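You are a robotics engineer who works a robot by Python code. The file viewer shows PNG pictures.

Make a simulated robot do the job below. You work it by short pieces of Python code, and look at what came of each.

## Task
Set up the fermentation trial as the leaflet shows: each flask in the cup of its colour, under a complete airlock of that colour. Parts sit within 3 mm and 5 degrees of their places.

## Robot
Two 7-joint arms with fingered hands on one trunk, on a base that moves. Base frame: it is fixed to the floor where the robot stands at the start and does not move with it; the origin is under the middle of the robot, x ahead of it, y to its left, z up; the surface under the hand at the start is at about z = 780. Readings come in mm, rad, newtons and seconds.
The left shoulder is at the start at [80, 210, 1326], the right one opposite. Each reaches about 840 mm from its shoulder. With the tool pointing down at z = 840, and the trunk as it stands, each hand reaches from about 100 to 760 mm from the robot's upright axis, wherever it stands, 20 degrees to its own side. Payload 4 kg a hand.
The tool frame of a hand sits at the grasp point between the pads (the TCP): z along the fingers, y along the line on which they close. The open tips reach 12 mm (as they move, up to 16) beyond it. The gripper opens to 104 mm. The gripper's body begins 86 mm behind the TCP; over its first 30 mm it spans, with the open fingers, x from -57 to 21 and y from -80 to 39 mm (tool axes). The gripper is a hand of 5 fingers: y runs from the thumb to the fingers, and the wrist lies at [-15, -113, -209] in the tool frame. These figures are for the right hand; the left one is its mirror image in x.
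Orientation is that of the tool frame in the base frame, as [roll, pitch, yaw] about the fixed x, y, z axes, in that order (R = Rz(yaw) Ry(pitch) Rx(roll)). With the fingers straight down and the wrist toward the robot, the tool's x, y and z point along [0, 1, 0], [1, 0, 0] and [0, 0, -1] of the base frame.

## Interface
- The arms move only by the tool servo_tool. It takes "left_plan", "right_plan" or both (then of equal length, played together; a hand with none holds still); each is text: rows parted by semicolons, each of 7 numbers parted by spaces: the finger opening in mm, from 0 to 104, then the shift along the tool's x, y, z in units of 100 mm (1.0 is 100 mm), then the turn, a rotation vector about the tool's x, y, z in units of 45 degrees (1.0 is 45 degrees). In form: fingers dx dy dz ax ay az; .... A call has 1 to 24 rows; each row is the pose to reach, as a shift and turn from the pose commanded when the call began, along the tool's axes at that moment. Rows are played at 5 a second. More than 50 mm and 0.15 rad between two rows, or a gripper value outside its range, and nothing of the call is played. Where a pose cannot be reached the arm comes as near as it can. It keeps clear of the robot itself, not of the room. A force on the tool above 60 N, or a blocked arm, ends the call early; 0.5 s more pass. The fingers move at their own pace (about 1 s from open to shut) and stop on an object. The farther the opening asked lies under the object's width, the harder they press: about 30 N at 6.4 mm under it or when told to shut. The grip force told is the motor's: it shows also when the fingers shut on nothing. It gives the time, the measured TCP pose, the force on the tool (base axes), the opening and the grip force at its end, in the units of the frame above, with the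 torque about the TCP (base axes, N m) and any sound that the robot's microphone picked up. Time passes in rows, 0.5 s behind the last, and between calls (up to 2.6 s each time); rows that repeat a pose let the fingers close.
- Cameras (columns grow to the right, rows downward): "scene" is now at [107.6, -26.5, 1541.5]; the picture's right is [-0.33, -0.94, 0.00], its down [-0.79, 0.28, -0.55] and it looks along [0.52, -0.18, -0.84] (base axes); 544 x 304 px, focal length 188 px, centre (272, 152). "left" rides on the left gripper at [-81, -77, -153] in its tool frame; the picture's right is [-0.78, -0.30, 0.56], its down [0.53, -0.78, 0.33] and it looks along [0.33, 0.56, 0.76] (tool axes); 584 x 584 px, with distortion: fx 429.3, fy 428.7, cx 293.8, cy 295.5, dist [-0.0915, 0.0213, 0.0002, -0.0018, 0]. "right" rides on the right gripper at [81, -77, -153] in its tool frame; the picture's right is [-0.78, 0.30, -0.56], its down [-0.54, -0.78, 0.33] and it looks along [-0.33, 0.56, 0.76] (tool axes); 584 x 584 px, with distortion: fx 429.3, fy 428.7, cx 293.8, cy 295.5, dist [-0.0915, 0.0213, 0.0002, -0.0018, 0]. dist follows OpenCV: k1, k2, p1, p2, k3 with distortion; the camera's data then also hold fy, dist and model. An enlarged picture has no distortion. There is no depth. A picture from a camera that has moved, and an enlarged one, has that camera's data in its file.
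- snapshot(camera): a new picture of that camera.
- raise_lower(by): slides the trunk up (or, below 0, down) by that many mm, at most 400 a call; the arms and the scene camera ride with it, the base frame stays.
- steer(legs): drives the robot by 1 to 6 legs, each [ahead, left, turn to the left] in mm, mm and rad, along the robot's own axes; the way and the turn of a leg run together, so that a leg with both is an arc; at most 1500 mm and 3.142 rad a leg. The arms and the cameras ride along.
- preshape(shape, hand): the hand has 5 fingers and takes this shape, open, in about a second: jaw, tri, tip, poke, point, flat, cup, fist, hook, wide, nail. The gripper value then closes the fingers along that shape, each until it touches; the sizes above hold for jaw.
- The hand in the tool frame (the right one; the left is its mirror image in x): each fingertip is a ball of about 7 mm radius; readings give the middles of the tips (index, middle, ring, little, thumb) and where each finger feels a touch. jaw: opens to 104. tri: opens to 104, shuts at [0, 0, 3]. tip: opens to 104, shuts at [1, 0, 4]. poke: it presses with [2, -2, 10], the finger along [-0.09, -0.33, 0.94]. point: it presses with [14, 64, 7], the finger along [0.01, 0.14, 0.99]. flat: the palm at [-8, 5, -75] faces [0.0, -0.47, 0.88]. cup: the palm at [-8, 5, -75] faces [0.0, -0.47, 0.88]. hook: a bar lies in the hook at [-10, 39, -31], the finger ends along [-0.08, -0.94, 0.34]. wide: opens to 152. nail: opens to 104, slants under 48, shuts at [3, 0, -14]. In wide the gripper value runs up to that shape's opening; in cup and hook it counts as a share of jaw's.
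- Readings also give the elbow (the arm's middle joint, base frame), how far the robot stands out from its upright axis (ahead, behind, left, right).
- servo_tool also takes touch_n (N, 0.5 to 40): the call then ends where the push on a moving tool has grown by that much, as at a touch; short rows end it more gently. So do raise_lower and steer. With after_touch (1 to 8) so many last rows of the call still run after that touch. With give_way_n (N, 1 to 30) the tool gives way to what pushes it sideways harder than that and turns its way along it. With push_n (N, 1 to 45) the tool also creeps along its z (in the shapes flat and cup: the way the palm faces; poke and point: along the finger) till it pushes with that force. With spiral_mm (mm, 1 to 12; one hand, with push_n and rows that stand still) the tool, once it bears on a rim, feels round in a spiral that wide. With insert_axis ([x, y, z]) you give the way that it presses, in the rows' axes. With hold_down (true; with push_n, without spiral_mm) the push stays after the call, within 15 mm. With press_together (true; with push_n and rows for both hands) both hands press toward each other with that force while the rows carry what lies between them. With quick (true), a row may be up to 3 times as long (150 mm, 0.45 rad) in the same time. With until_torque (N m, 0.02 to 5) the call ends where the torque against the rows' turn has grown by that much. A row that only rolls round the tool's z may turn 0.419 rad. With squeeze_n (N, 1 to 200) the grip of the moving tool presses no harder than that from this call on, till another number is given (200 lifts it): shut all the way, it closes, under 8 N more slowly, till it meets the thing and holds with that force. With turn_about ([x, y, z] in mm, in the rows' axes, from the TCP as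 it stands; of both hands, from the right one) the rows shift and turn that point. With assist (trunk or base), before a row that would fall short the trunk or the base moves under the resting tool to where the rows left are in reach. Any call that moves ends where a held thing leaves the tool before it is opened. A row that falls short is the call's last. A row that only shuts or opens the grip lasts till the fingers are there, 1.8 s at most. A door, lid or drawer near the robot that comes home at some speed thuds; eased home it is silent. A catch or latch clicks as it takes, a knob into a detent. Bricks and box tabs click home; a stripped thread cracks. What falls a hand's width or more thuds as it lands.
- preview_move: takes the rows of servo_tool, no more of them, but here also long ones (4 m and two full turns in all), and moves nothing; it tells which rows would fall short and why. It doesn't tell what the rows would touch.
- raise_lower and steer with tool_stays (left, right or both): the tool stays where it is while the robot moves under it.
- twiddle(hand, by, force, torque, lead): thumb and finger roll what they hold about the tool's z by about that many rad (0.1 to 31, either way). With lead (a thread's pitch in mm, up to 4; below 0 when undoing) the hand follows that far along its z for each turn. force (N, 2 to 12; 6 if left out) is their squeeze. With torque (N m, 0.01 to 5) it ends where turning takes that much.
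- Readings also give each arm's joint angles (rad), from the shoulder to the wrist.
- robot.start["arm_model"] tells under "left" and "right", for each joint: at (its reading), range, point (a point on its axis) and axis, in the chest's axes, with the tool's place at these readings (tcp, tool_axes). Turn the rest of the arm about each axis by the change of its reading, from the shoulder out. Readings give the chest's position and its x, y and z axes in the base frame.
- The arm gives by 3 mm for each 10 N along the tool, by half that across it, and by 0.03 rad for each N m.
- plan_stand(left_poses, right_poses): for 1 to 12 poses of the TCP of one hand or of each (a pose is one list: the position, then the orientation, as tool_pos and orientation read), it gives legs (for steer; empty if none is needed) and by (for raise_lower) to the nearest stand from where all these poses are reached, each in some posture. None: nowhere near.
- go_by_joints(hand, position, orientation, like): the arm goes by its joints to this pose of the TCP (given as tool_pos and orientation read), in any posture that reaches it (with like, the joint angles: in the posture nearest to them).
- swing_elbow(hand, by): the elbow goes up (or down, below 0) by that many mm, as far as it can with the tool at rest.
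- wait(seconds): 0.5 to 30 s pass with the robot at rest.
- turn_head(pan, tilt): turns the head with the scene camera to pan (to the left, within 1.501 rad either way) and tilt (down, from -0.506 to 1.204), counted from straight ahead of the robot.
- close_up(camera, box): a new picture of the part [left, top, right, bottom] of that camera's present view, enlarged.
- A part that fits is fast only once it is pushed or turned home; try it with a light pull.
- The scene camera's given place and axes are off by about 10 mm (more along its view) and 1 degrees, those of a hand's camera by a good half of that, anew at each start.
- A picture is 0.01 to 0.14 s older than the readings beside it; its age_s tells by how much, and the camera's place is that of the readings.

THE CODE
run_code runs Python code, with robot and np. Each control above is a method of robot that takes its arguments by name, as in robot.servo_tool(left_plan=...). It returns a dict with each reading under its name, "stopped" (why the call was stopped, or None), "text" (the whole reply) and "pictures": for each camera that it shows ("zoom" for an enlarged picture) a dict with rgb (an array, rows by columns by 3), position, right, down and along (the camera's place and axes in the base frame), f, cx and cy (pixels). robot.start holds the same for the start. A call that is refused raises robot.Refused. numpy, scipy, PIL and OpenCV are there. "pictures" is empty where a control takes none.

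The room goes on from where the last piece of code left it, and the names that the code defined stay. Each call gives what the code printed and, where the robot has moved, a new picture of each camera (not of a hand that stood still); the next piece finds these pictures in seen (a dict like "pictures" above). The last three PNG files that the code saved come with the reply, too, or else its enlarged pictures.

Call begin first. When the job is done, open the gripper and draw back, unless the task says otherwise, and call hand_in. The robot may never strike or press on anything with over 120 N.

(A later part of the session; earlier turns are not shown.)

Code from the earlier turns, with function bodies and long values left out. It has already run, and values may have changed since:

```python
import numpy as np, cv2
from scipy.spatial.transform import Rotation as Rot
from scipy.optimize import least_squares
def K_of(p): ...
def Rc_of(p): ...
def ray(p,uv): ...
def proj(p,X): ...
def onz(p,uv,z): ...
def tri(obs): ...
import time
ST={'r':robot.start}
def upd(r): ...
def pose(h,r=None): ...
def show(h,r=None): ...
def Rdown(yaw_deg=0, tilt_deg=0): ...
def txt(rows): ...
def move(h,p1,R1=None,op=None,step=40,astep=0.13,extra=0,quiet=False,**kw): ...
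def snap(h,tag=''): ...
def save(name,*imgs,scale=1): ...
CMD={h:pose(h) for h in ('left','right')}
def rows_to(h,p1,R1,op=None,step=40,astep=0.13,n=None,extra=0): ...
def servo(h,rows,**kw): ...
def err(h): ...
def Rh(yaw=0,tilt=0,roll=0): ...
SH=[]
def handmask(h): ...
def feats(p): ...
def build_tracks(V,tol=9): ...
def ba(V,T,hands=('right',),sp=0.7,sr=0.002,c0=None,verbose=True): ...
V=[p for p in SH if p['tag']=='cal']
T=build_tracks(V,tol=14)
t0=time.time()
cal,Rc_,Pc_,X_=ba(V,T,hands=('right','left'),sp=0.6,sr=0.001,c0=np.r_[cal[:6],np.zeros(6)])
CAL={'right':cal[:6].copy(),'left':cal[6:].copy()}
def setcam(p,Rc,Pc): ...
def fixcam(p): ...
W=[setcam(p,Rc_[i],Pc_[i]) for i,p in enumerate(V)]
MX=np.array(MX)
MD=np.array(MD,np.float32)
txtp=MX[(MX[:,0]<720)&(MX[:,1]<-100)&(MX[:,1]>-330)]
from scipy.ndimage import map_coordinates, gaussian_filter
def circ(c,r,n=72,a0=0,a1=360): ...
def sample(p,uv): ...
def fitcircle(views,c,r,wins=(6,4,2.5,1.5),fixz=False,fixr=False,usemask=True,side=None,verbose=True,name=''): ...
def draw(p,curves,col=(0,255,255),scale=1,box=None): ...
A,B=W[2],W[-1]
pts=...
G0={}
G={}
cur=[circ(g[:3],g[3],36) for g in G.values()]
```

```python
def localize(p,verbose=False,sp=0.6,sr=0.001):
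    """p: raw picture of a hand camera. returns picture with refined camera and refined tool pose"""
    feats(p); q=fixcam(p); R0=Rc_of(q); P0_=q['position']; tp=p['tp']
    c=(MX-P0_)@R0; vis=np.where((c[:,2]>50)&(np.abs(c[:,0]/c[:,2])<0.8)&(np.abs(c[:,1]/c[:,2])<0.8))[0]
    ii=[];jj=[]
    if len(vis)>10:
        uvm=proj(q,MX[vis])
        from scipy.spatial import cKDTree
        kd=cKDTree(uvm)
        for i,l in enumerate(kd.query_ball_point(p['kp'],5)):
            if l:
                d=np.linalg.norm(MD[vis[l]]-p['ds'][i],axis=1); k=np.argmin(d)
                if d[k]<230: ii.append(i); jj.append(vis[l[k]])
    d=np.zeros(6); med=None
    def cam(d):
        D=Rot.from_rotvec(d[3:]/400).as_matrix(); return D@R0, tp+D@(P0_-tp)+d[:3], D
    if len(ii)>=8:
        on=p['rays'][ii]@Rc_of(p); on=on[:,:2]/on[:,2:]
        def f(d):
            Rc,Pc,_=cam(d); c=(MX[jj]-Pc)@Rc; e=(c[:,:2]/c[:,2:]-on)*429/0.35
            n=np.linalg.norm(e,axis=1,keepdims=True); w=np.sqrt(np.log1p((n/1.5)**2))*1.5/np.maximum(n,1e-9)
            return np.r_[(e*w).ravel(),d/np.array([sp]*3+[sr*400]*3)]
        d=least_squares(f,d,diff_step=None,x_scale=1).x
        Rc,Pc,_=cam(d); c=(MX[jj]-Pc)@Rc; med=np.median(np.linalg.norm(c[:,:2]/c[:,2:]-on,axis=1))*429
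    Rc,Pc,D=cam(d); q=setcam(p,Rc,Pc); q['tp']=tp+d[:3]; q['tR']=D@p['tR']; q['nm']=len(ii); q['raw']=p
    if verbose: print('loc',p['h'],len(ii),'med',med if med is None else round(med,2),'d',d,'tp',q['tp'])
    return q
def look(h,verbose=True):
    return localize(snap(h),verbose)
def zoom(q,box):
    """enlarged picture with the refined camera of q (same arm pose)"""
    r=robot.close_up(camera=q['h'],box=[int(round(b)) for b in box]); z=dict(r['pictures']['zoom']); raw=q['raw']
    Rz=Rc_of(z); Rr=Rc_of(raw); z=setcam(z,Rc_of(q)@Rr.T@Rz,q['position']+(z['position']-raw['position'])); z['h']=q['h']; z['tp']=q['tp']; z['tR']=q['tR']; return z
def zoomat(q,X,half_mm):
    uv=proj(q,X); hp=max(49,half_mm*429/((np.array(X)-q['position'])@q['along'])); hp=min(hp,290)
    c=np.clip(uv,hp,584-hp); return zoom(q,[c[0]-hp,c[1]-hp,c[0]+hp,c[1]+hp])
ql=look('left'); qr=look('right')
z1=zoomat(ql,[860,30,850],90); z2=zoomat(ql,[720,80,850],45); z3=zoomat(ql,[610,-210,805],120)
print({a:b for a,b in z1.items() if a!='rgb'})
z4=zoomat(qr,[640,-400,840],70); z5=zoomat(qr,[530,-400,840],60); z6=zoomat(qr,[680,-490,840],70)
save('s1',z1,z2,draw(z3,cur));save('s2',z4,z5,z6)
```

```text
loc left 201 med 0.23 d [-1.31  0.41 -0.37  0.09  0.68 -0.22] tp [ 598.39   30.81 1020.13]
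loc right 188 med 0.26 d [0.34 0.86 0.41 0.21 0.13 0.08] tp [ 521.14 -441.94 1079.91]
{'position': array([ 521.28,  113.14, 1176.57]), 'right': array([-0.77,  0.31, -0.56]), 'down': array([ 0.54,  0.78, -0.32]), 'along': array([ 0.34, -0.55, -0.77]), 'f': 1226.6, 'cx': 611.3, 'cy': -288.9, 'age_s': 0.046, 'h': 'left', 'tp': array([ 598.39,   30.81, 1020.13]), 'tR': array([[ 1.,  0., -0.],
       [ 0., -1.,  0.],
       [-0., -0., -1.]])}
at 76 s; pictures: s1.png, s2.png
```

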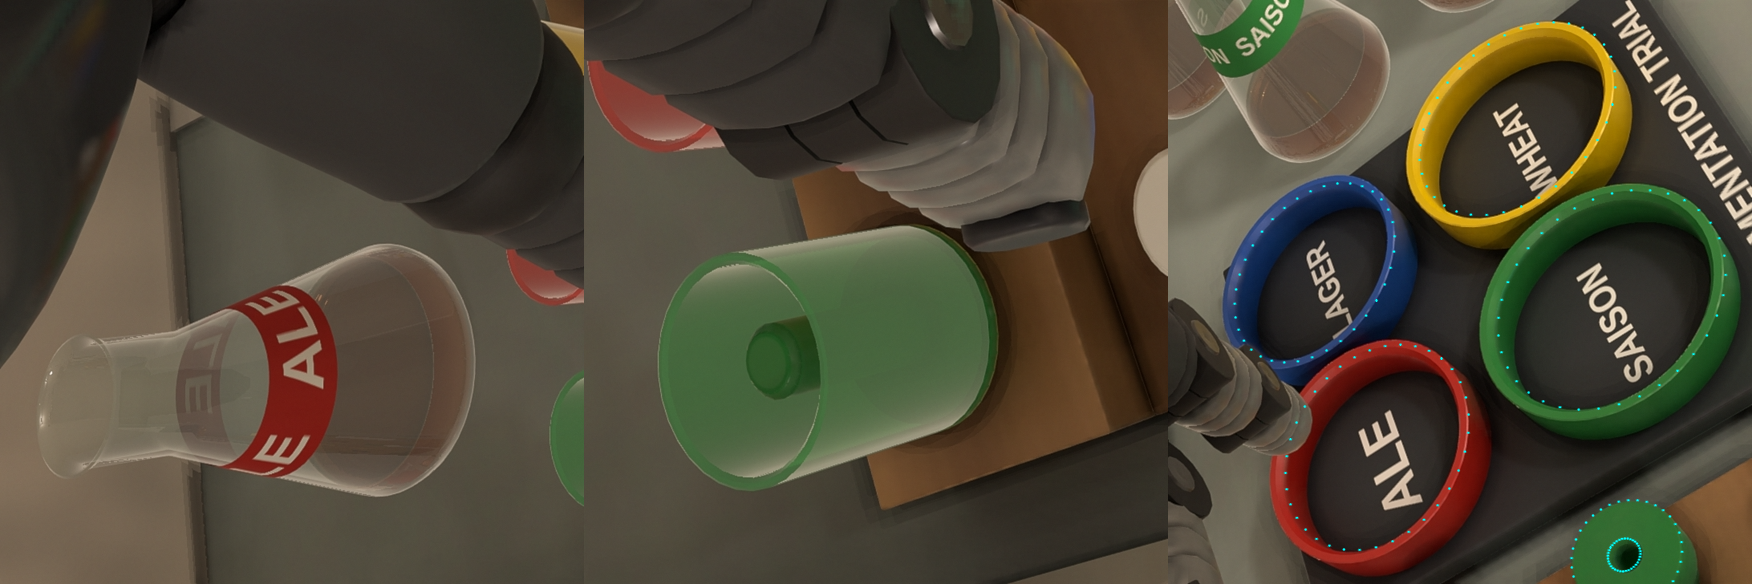

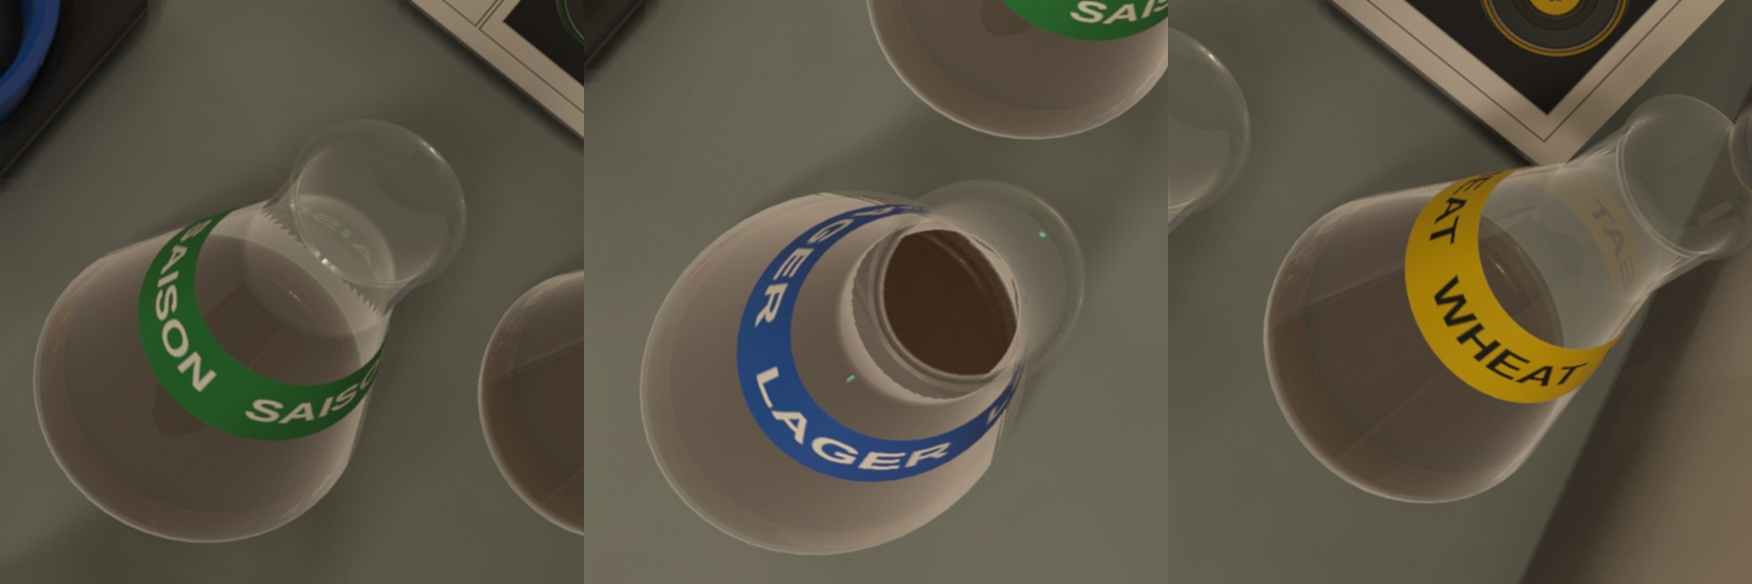

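```python
F0={}
for k,o in {'g':[(z4,(380,203)),(B,(221,83))],'b':[(z5,(401,278)),(B,(283,17))],'y':[(z6,(520,175)),(B,(175,79))],'r':[(z1,(77,405)),(W[2],(406,123)),(W[12],(152,150))]}.items():
    F0[k],e=tri(o); print(k,F0[k],e)
ZV={'g':[z4],'b':[z5],'y':[z6],'r':[z1]}
for k in F0:
    G['rim_'+k]=fitcircle(W+ZV[k]*3,F0[k],20,wins=(3,2,1.5,1.5),name='rim'+k)
print(tri([(z2,(158,370)),(W[2],(272,77))]))
for k,y in zip('gryb',(85.5,35.5,-14.5,-64.5)):
    c=np.array([735-(85.5-y)*0.0375,y,866])
    print(k,proj(W[2],c),proj(z2,c))
```

```text
g [ 625.03 -396.86  917.6 ] [np.float64(3.7), np.float64(3.7)]
b [ 519.65 -406.86  917.74] [np.float64(2.4), np.float64(2.4)]
y [ 686.32 -499.97  916.9 ] [np.float64(3.3), np.float64(3.3)]
r [883.86  25.13 916.65] [np.float64(0.3), np.float64(0.5), np.float64(0.4)]
rimg [ 627.76 -397.05  920.22   18.98] n 511 med 0.2
rimb [ 518.86 -405.89  920.62   20.04] n 372 med 0.27
rimy [ 682.97 -494.32  922.18   18.37] n 293 med 0.44
rimr [879.7   25.56 920.05  18.92] n 455 med 0.21
(array([731.36,  86.21, 875.61]), [np.float64(0.4), np.float64(0.4)])
g [270.73  84.11] [175.49 364.25]
r [280.94 120.95] [96.43 48.04]
y [291.82 160.42] [  28.49 -223.68]
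b [303.37 202.62] [ -30.51 -459.68]
at 76 s; pictures: none, as the robot has not moved
```

```python
def rz(p,uv,axis_xy):
    """near-side point on the meridian facing the camera cannot be had from one ray; gives closest approach to the axis (for silhouettes)"""
    v=ray(p,uv); o=p['position']; t=((np.array(axis_xy)-o[:2])@v[:2])/(v[:2]@v[:2]); X=o+t*v
    return round(float(np.linalg.norm(X[:2]-axis_xy)),1),round(float(X[2]),1)
ax=np.array([881,25.5])
for uv in [(75,337),(75,478),(120,340),(120,462),(165,333),(165,455),(235,300),(225,468),(285,283),(280,478),(385,244),(385,496)]: print(uv,rz(z1,uv,ax))
def chroma(p):
    q=dict(p); f=p['rgb'].astype(np.float32); s=(f.max(2)-f.min(2))/(f.max(2)+8)
    q['f32']=gaussian_filter(np.repeat((s*200)[...,None],3,2),(0.7,0.7,0)); return q
WC=[chroma(p) for p in W]
def fit_rings_from_pts(obs,x0):
    def f(x): 
        out=[]
        for p,uvs in obs:
            X=onz(p,np.array(uvs,float),x[2]); out.append(np.linalg.norm(X[:,:2]-x[:2],axis=1)-x[3])
        return np.concatenate(out)
    return least_squares(f,x0).x
for k in F0:
    vs=WC+[chroma(z) for z in ZV[k]]*2
    c=G['rim_'+k][:2] if k!='y' else np.array([685,-497])
    G['lab0_'+k]=fitcircle(vs,[*c,842],30,wins=(7,5,3,2,1.5),side=-1,name='lab0'+k)
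    G['lab1_'+k]=fitcircle(vs,[*c,862],24,wins=(7,5,3,2,1.5),side=-1,name='lab1'+k)
cur=[circ(g[:3],g[3],48) for k,g in G.items() if k[:3] in('lab','rim')]
save('s1',*[draw(z,cur) for z in (z1,z4)]);save('s2',*[draw(z,cur) for z in (z5,z6)])
```

```text
(75, 337) (18.3, 921.3)
(75, 478) (18.9, 918.0)
(120, 340) (16.4, 905.3)
(120, 462) (16.9, 902.8)
(165, 333) (17.3, 888.5)
(165, 455) (17.1, 886.6)
(235, 300) (25.7, 861.0)
(225, 468) (23.8, 863.5)
(285, 283) (30.2, 839.1)
(280, 478) (29.8, 840.9)
(385, 244) (42.2, 789.6)
(385, 496) (42.3, 793.6)
lab0g [ 627.45 -396.47  842.1    28.68] n 472 med 0.25
lab1g [ 628.04 -396.7   866.05   23.22] n 441 med 0.25
lab0b [ 519.93 -405.96  842.41   28.68] n 295 med 0.24
lab1b [ 520.68 -406.63  865.63   23.31] n 256 med 0.22
lab0y [ 687.88 -500.19  841.71   29.14] n 235 med 0.25
lab1y [ 688.77 -500.7   866.22   23.06] n 211 med 0.25
lab0r [878.89  25.73 842.81  29.05] n 460 med 0.25
lab1r [879.47  25.46 865.88  22.83] n 432 med 0.25
at 76 s; pictures: s1.png, s2.png
```

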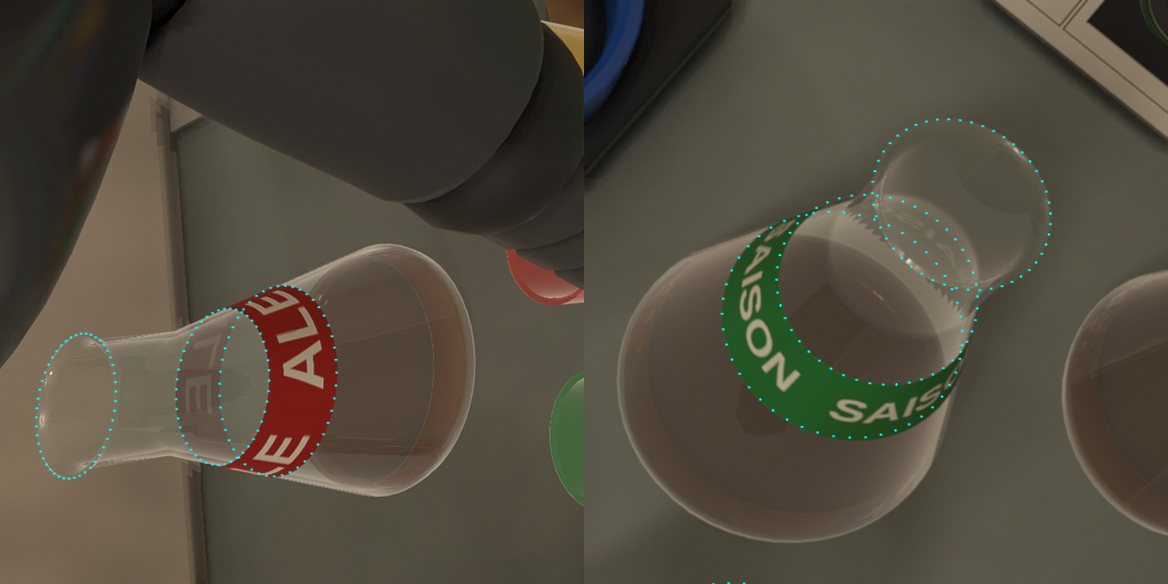

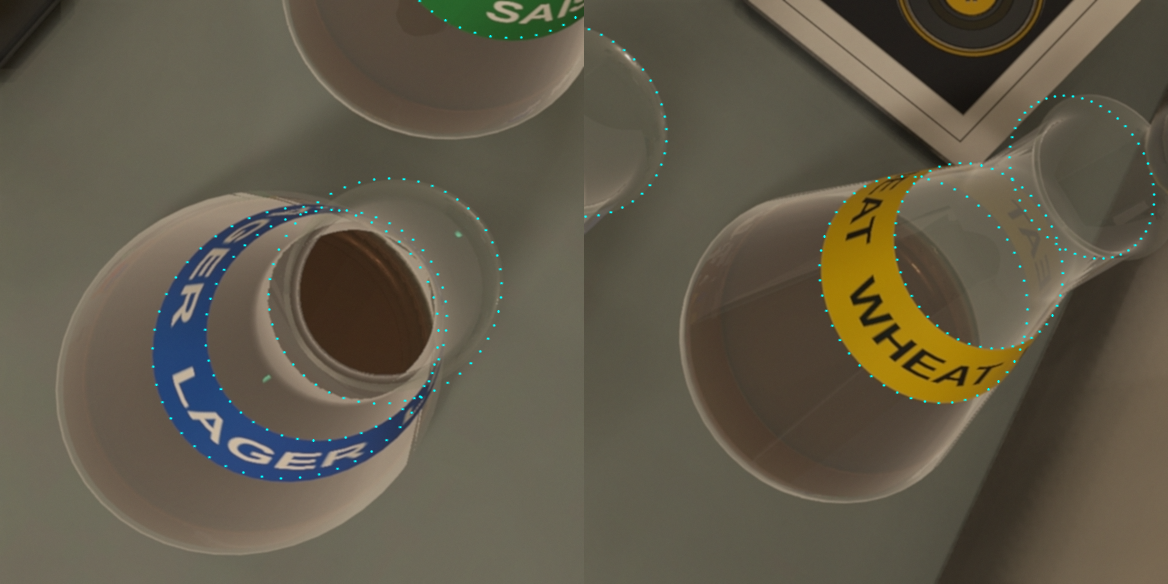

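```python
FL={k:(G['lab0_'+k][:2]+G['lab1_'+k][:2])/2 for k in 'gbyr'}; print(FL)
for k in 'gyrb':
    c=G['cup_'+k]
    G['cupo_'+k]=fitcircle(WC+[chroma(z3)]*2,[c[0],c[1],815],49,wins=(4,3,2,1.5),side=1,name='outer far '+k)
    G['cupb_'+k]=fitcircle(WC+[chroma(z3)]*2,[c[0],c[1],795.5],49,wins=(4,3,2,1.5),side=-1,fixz=True,name='outer near bottom '+k)
    G['cupi_'+k]=fitcircle(WC+[chroma(z3)]*2,[c[0],c[1],795.5],44,wins=(4,3,2,1.5),side=1,fixz=True,name='inner far bottom '+k)
    G['cupn_'+k]=fitcircle(WC+[chroma(z3)]*2,[c[0],c[1],813],44,wins=(4,3,2,1.5),side=-1,name='inner near top '+k)
for k,y in zip('gryb',(85.5,35.5,-14.5,-64.5)):
    c=np.array([731.4-(85.5-y)*0.0375,y,875.6])
    G['body_'+k]=fitcircle(W+[z2]*2,c,16,wins=(3,2,1.5),side=1,name='body '+k)
cur=[circ(g[:3],g[3],48) for k,g in G.items() if k[:4] in('cupo','cupi','cupn','body')]
save('s1',draw(z3,cur,scale=1.5),draw(z2,cur,scale=1.5))
```

```text
{'g': array([ 627.74, -396.58]), 'b': array([ 520.31, -406.3 ]), 'y': array([ 688.32, -500.44]), 'r': array([879.18,  25.59])}
outer far g [ 562.05 -159.99  814.35   50.42] n 667 med 0.26
outer near bottom g [ 561.39 -160.    795.5    49.76] n 612 med 0.27
inner far bottom g [ 561.45 -159.81  795.5    42.44] n 713 med 0.25
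inner near top g [ 555.84 -159.82  814.48   45.04] n 440 med 0.68
outer far y [ 555.59 -263.75  814.08   51.22] n 572 med 0.46
outer near bottom y [ 554.99 -263.8   795.5    50.42] n 536 med 0.43
inner far bottom y [ 555.02 -263.71  795.5    41.52] n 585 med 0.25
inner near top y [ 548.21 -265.04  814.1    45.11] n 414 med 0.67
outer far r [ 670.56 -166.89  813.87   51.13] n 725 med 0.49
outer near bottom r [ 671.22 -166.43  795.5    50.03] n 747 med 0.25
inner far bottom r [ 671.16 -166.39  795.5    41.93] n 778 med 0.25
inner near top r [ 663.58 -165.86  819.07   44.76] n 562 med 0.66
outer far b [ 664.12 -269.41  814.94   49.33] n 561 med 0.26
outer near bottom b [ 664.61 -270.39  795.5    49.46] n 568 med 0.27
inner far bottom b [ 664.73 -270.11  795.5    42.33] n 577 med 0.24
inner near top b [ 664.65 -270.35  811.98   41.89] n 595 med 0.41
body g [734.84  85.84 874.08  15.26] n 402 med 0.36
body r [731.66  35.2  874.7   16.  ] n 348 med 0.24
body y [729.93 -14.7  874.36  16.31] n 403 med 0.23
body b [728.37 -64.63 874.85  15.41] n 433 med 0.21
at 76 s; pictures: s1.png
```

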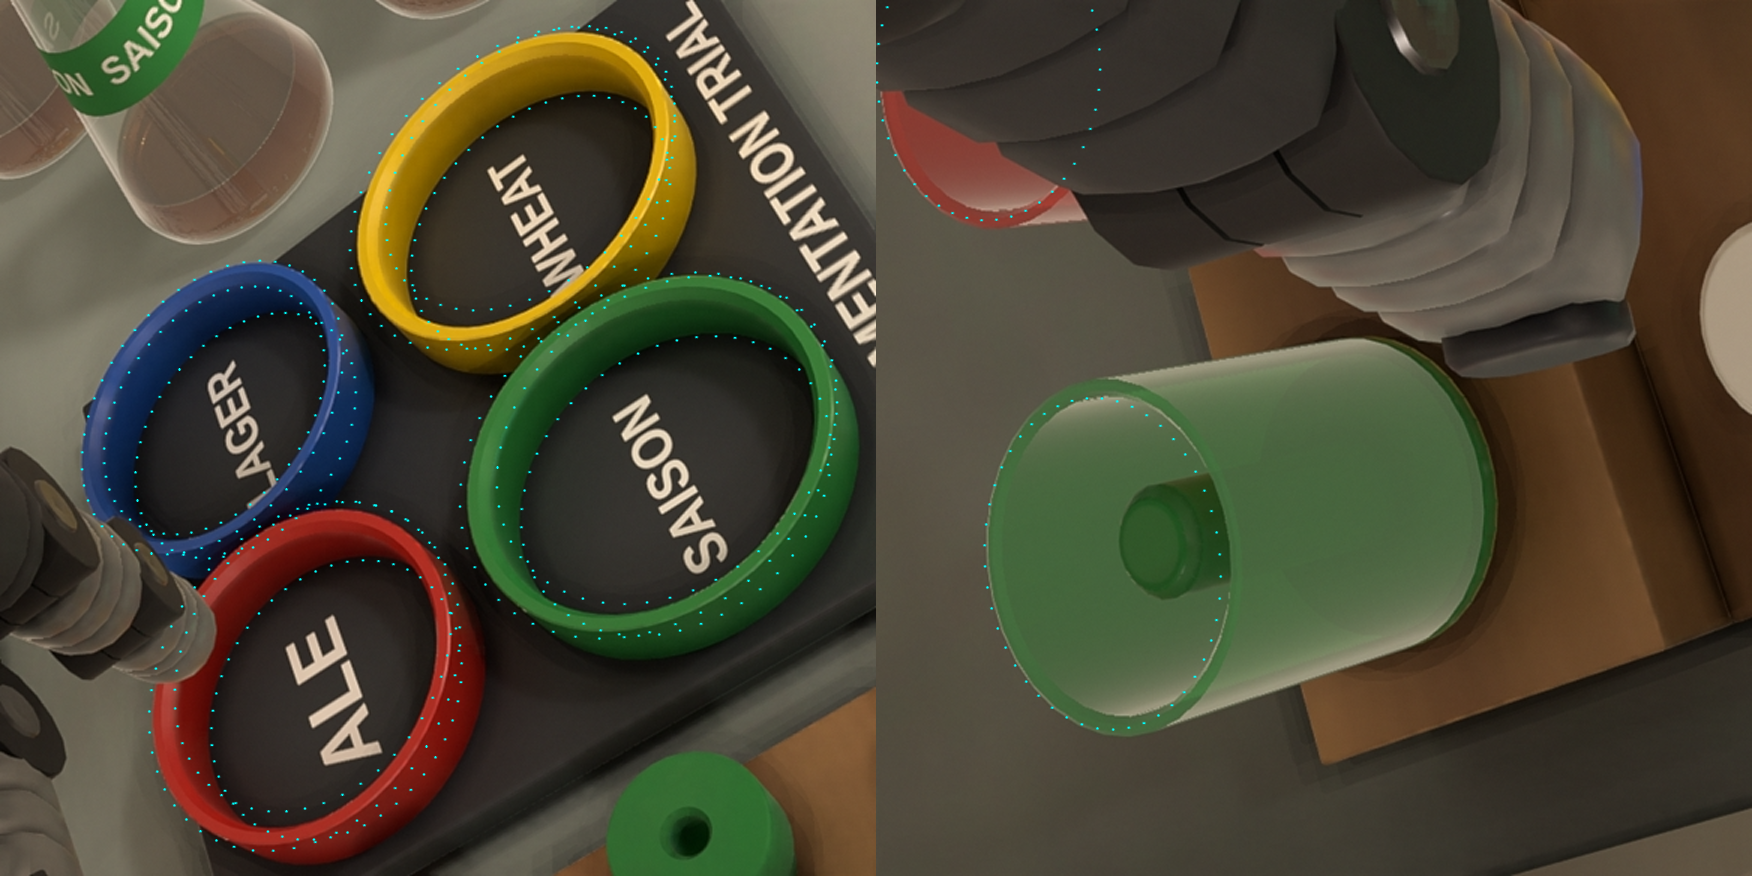

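```python
CUP={k:(G['cupb_'+k][:2]+G['cupi_'+k][:2])/2 for k in 'gyrb'}; print(CUP)
s=snap('scene')
print('table right edge',onz(qr,(166,571),780),onz(qr,(215,440),780),onz(qr,(0,495),780),onz(qr,(325,228),780))
print('skirting in right view',onz(qr,(20,583),0),onz(qr,(60,530),0))
for uv in [(330,218),(351,280)]: print('scene skirting',onz(s,uv,0),onz(s,uv,80))
# wall corner as vertical line seen from several views
def vline(obs):
    A_=[];b_=[]
    for p,uv in obs:
        v=ray(p,uv); n=np.array([-v[1],v[0]]); n/=np.linalg.norm(n); A_.append(n); b_.append(n@p['position'][:2])
    return np.linalg.lstsq(np.array(A_),np.array(b_),rcond=None)[0]
print('corner',vline([(qr,(583,58)),(qr,(420,160)),(W[5],(583,59)),(W[11],(583,48)),(W[12],(583,196))]))
r=robot.close_up(camera='scene',box=[270,100,470,304])
```

```text
{'g': array([ 561.42, -159.91]), 'y': array([ 555.  , -263.76]), 'r': array([ 671.19, -166.41]), 'b': array([ 664.67, -270.25])}
table right edge [ 413.14 -544.6   780.  ] [ 547.11 -539.16  780.  ] [ 421.87 -376.26  780.  ] [ 914.29 -572.61  780.  ]
skirting in right view [ 241.7  -537.89    0.  ] [ 367.1 -560.9    0. ]
scene skirting [ 447.88 -585.29    0.  ] [ 437.22 -556.89   80.  ]
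scene skirting [  26.05 -534.3     0.  ] [  36.74 -508.48   80.  ]
corner [ 961.03 -599.04]
at 78 s; pictures: 104_zoom.png
```

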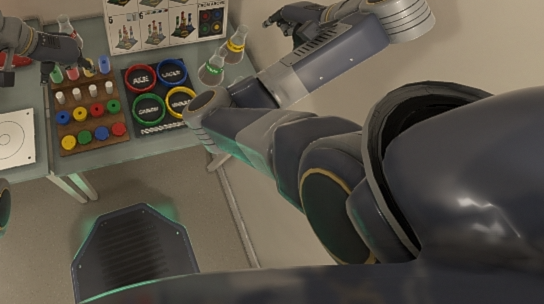

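```python
AM=robot.start['arm_model']
def fk(h,q,r=None):
    r=r or ST['r']; m=AM[h]; Rm=np.eye(3); t=np.zeros(3); pts=[]
    for i in range(7):
        p=np.array(m['point'][i]); a=np.array(m['axis'][i]); pts.append(Rm@p+t)
        Ri=Rot.from_rotvec(a/np.linalg.norm(a)*(q[i]-m['at'][i])).as_matrix()
        t=Rm@(p-Ri@p)+t; Rm=Rm@Ri
    pts.append(Rm@np.array(m['tcp'])+t)
    C=np.array(r['chest axes']).T; c=np.array(r['chest position'])
    return np.array(pts)@C.T+c, C@Rm@np.array(m['tool_axes']).T
def wall_y(x): return -599+(961-x)*0.053
def arm(h='right'):
    q=ST['r'][h+'_joint angles']; P,Rt=fk(h,q)
    print(h,'q',q,'elbow',P[3].round(),'wrist',P[5].round(),'wall gap of joint centres',round(min(p[1]-wall_y(p[0]) for p in P)),'stands out',ST['r']['stands out'],'chest z',ST['r']['chest position'][2])
print(fk('right',ST['r']['right_joint angles'])[0]); arm()
move('left',[560,200,1080],Rh(-20))
move('right',[540,-340,1040],Rh(-10)); arm()
upd(robot.preshape(shape='tri',hand='right'))
for o in (60,40,34,20,60):
    r=servo('right',rows_to('right',*CMD['right'],op=o,extra=3)); print(o,r['right_opening'],r['right_fingertips'])
    if o==34: qa=look('right')
qb=look('right'); save('s1',qa,qb)
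```

```text
[[ 208.84 -211.23 1435.69]
 [ 208.79 -211.19 1365.69]
 [ 261.65 -216.86 1293.11]
 [ 378.66 -212.07 1117.59]
 [ 377.88 -286.07 1181.9 ]
 [ 403.97 -457.32 1289.71]
 [ 446.17 -457.11 1233.83]
 [ 517.54 -441.91 1080.56]]
right q [0.106, 0.632, 1.035, 1.874, 0.047, -1.925, -1.112] elbow [ 379. -212. 1118.] wrist [ 404. -457. 1290.] wall gap of joint centres 112 stands out [534.0, 270.0, 277.0, 504.0] chest z 1365.7
left t 82.6 pos [560.6, 199.6, 1081.3] ori [-3.14, 0.003, 1.222] F [0.3, 0.2, 0.1] T [0.01, -0.01, 0.01] open 97.8 gf 0.1 stopped None
right t 83.9 pos [540.2, -340.8, 1038.2] ori [-3.14, -0.001, 1.398] F [0.0, -0.3, 0.0] T [-0.02, 0.04, -0.02] open 104.1 gf 0.0 stopped None
right q [-0.572, 0.272, 1.236, 2.051, 0.065, -1.578, -0.534] elbow [ 260. -154. 1076.] wrist [ 424. -337. 1249.] wall gap of joint centres 229 stands out [495.0, 270.0, 298.0, 407.0] chest z 1366.5
60 60.9 [[8.1, 37.1, 4.1], [-9.7, 37.2, 3.9], [-24.9, -7.2, -54.7], [-35.7, -8.6, -61.3], [0.6, -38.0, 2.9]]
40 39.8 [[7.9, 26.3, 4.2], [-9.0, 26.8, 4.0], [-24.9, -7.2, -54.7], [-35.7, -8.6, -61.3], [-0.2, -28.2, 2.9]]
34 34.8 [[8.5, 23.7, 3.3], [-9.1, 23.2, 3.6], [-24.9, -7.2, -54.7], [-37.1, -7.7, -60.8], [0.0, -25.0, 3.9]]
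loc right 261 med 0.21 d [ 0.18  0.93 -0.05 -0.28 -0.    0.32] tp [ 541.98 -339.77 1037.35]
20 18.0 [[8.9, 17.2, 4.0], [-9.8, 16.5, 3.9], [-24.9, -7.2, -54.7], [-36.1, -8.0, -62.1], [0.2, -18.5, 2.8]]
60 60.2 [[8.9, 35.8, 4.1], [-8.5, 36.5, 3.3], [-24.9, -7.2, -54.7], [-36.1, -8.0, -62.1], [-0.4, -38.7, 3.3]]
loc right 269 med 0.2 d [ 0.22  0.88 -0.03 -0.2   0.06  0.34] tp [ 542.02 -339.82 1037.37]
at 97 s; pictures: scene, right, left, s1.png
```

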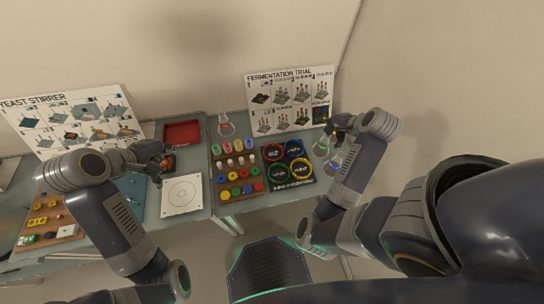

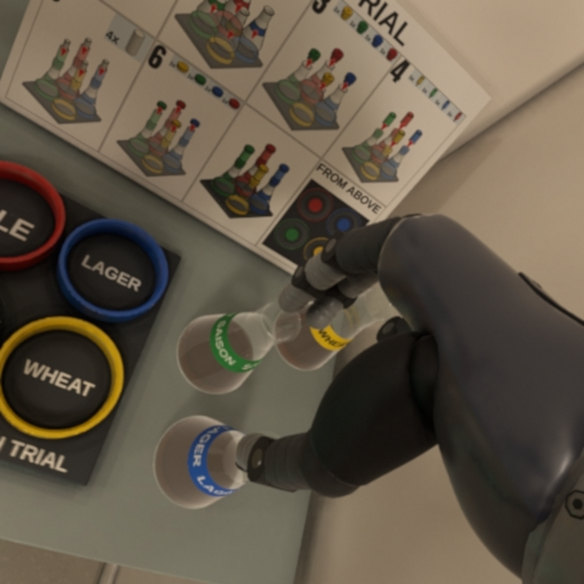

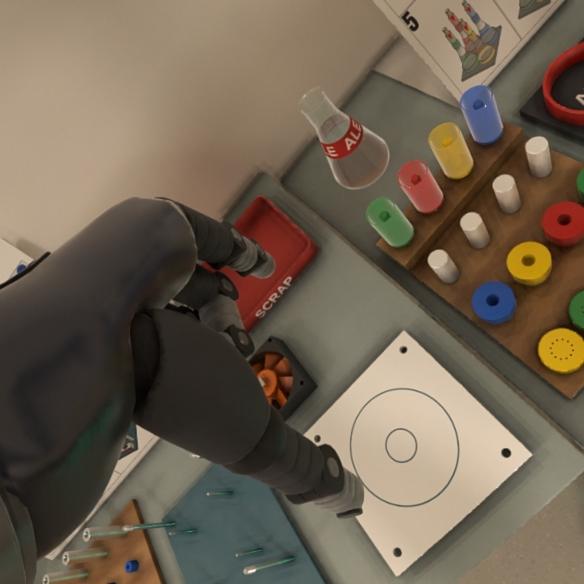

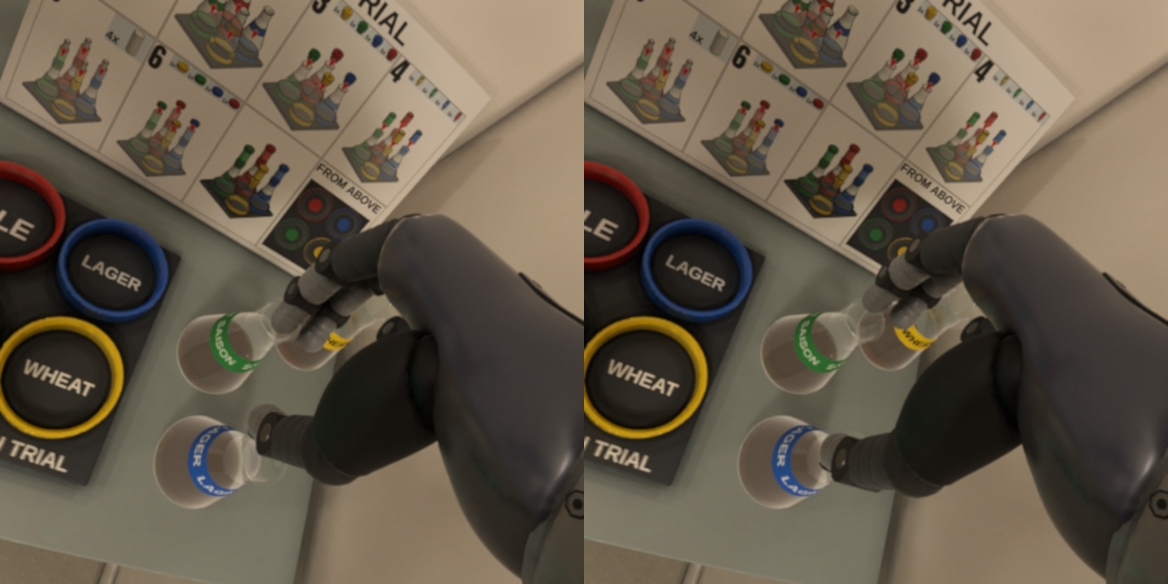

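```python
def precise(h,p,R_=None,tol=0.4,n=3,verbose=True,axes=(1,1,1)):
    p=np.array(p,float)
    for i in range(n+1):
        q=look(h,False); e=(p-q['tp'])*np.array(axes)
        if verbose: print(' precise',q['nm'],'tp',q['tp'],'err',-e)
        if np.abs(e).max()<tol or i==n: return q
        Rn=CMD[h][1] if R_ is None else R_@q['tR'].T@CMD[h][1]
        move(h,CMD[h][0]+e,Rn,extra=1,quiet=True)
Rg=Rh(-15)
move('right',[*FL['b'],985],Rg,op=70); arm()
move('right',[*FL['b'],945],Rg,step=15,extra=1)
q=precise('right',[*FL['b'],945],Rg)
def flaskcurves(xy,z0=780): return [circ([*xy,z0+62.3],28.9,48),circ([*xy,z0+85.9],23.1,48),circ([*xy,z0+140],18.9,48)]
z=zoomat(q,[*FL['b'],900],70)
save('s1',draw(z,flaskcurves(FL['b'])+[q['tp']]))
```

```text
right t 99.6 pos [521.4, -404.8, 983.0] ori [-3.14, -0.008, 1.311] F [-0.6, -0.2, -0.5] T [-0.01, -0.04, -0.03] open 71.5 gf 0.0 stopped None
right q [-0.485, 0.192, 1.36, 1.894, 0.201, -1.414, -0.639] elbow [ 247. -169. 1069.] wrist [ 405. -393. 1193.] wall gap of joint centres 168 stands out [496.0, 270.0, 298.0, 472.0] chest z 1364.5
right t 100.8 pos [521.2, -406.6, 944.2] ori [-3.14, -0.004, 1.311] F [0.2, 0.0, -0.1] T [-0.02, 0.02, 0.0] open 71.5 gf 0.0 stopped None
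 precise 81 tp [ 521.2  -406.93  943.89] err [ 0.9  -0.63 -1.11]
 precise 71 tp [ 520.19 -404.13  945.8 ] err [-0.12  2.16  0.8 ]
 precise 79 tp [ 519.59 -407.91  944.29] err [-0.71 -1.62 -0.71]
 precise 72 tp [ 519.83 -407.17  944.37] err [-0.48 -0.87 -0.63]
at 112 s; pictures: scene, right, s1.png
```

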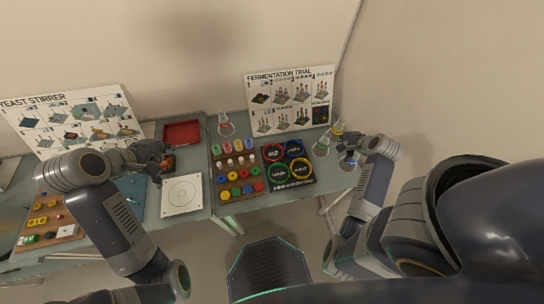

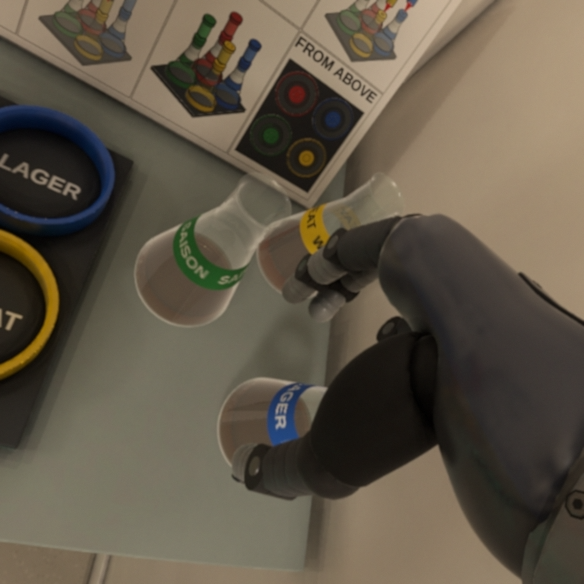

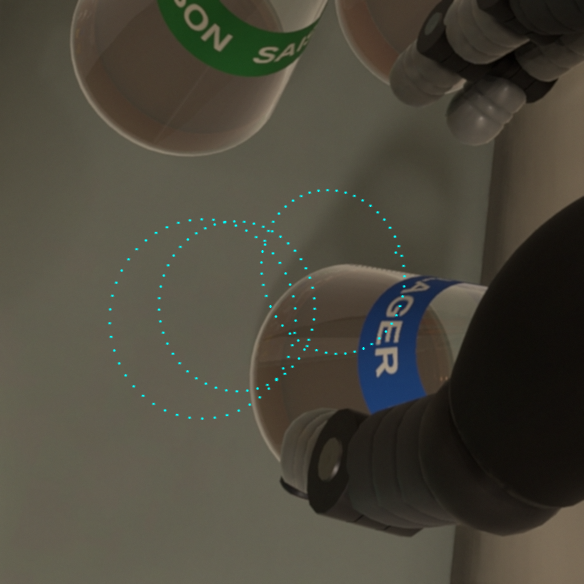

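```python
cur=sum([flaskcurves(FL[k]) for k in 'bgy'],[])
print(FL, q['position'], z['position'])
save('s1',draw(qr,cur),draw(qb,cur),draw(q,cur))
r=robot.close_up(camera='scene',box=[290,110,390,190])
save('s2',r['pictures']['zoom'],scale=2)
```

```text
{'g': array([ 627.74, -396.58]), 'b': array([ 520.31, -406.3 ]), 'y': array([ 688.32, -500.44]), 'r': array([879.18,  25.59])} [ 465.81 -308.22 1107.1 ] [ 465.71 -308.32 1107.  ]
at 114 s; pictures: s1.png, s2.png
```

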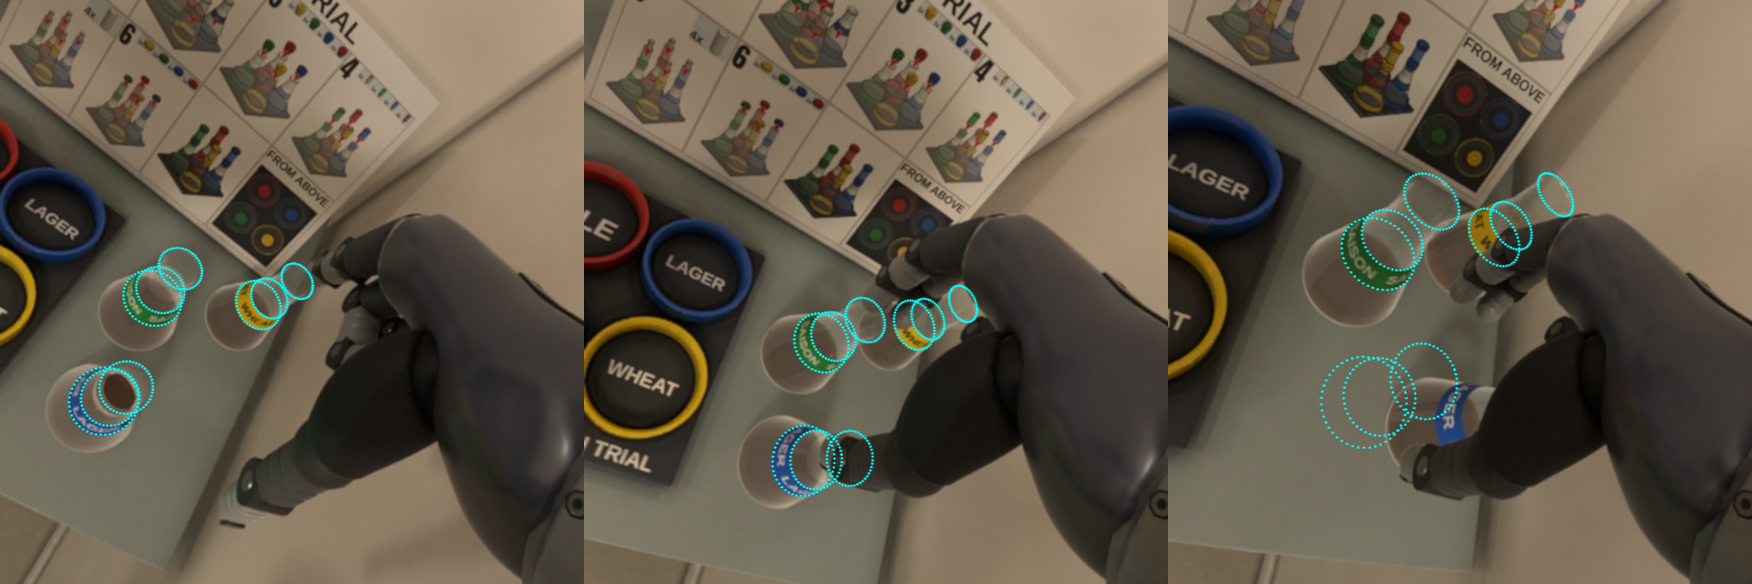

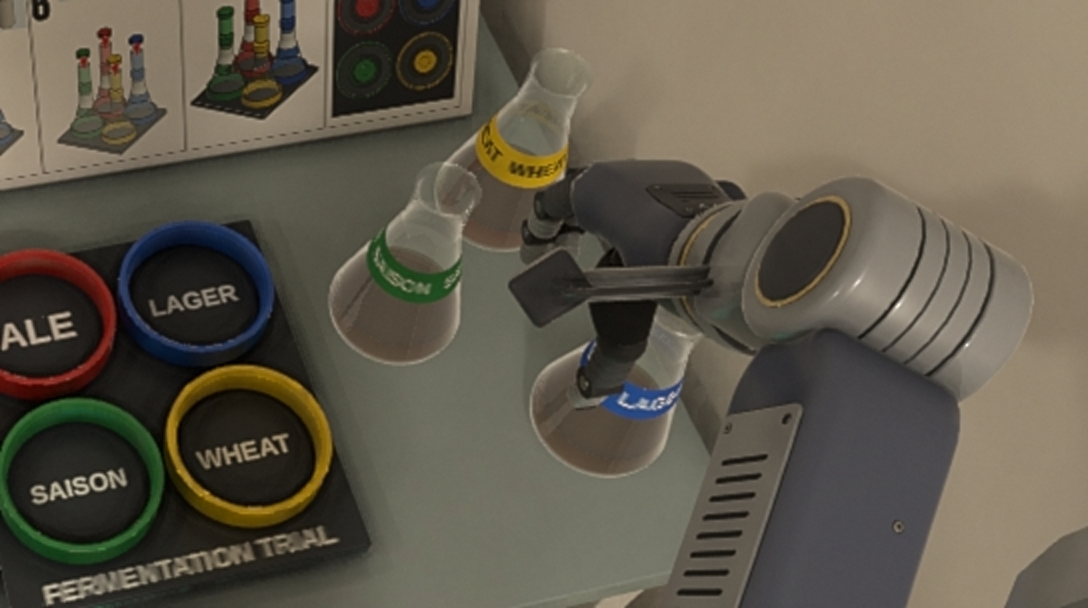

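```python
save('s1',*SH[-4:-1])
move('right',[520,-406,1000],Rg)
move('right',[500,-400,1020],Rh(-15),op=100,extra=1)
q1=look('right'); za=zoomat(q1,[515,-485,850],90)
move('right',[560,-410,1020],Rh(-35),extra=1); arm()
q2=look('right'); zb=zoomat(q2,[515,-485,850],90)
save('s2',draw(q1,cur),za,zb)
```

```text
right t 117.2 pos [523.3, -406.1, 998.2] ori [3.141, 0.0, 1.315] F [-0.3, 0.7, 0.8] T [-0.02, 0.03, -0.02] open 71.5 gf 0.0 stopped None
right t 118.9 pos [501.0, -399.6, 1019.0] ori [3.141, 0.0, 1.315] F [0.7, 0.1, -0.6] T [-0.02, -0.03, 0.0] open 97.1 gf 0.1 stopped None
loc right 103 med 0.33 d [-0.1  -0.5   0.38 -0.84  0.26  0.38] tp [ 500.9  -400.1  1019.38]
right t 122.4 pos [559.5, -409.6, 1019.8] ori [3.142, -0.002, 0.966] F [-0.1, 0.1, 0.7] T [0.02, 0.02, 0.01] open 97.1 gf 0.1 stopped None
right q [-0.487, 0.435, 1.264, 1.894, -0.244, -1.377, -0.314] elbow [ 307. -137. 1092.] wrist [ 456. -358. 1231.] wall gap of joint centres 168 stands out [495.0, 270.0, 299.0, 474.0] chest z 1366.6
loc right 58 med 0.39 d [ 0.18 -0.52 -0.16  0.11  0.12  0.44] tp [ 559.68 -410.12 1019.64]
at 125 s; pictures: scene, right, s1.png, s2.png
```

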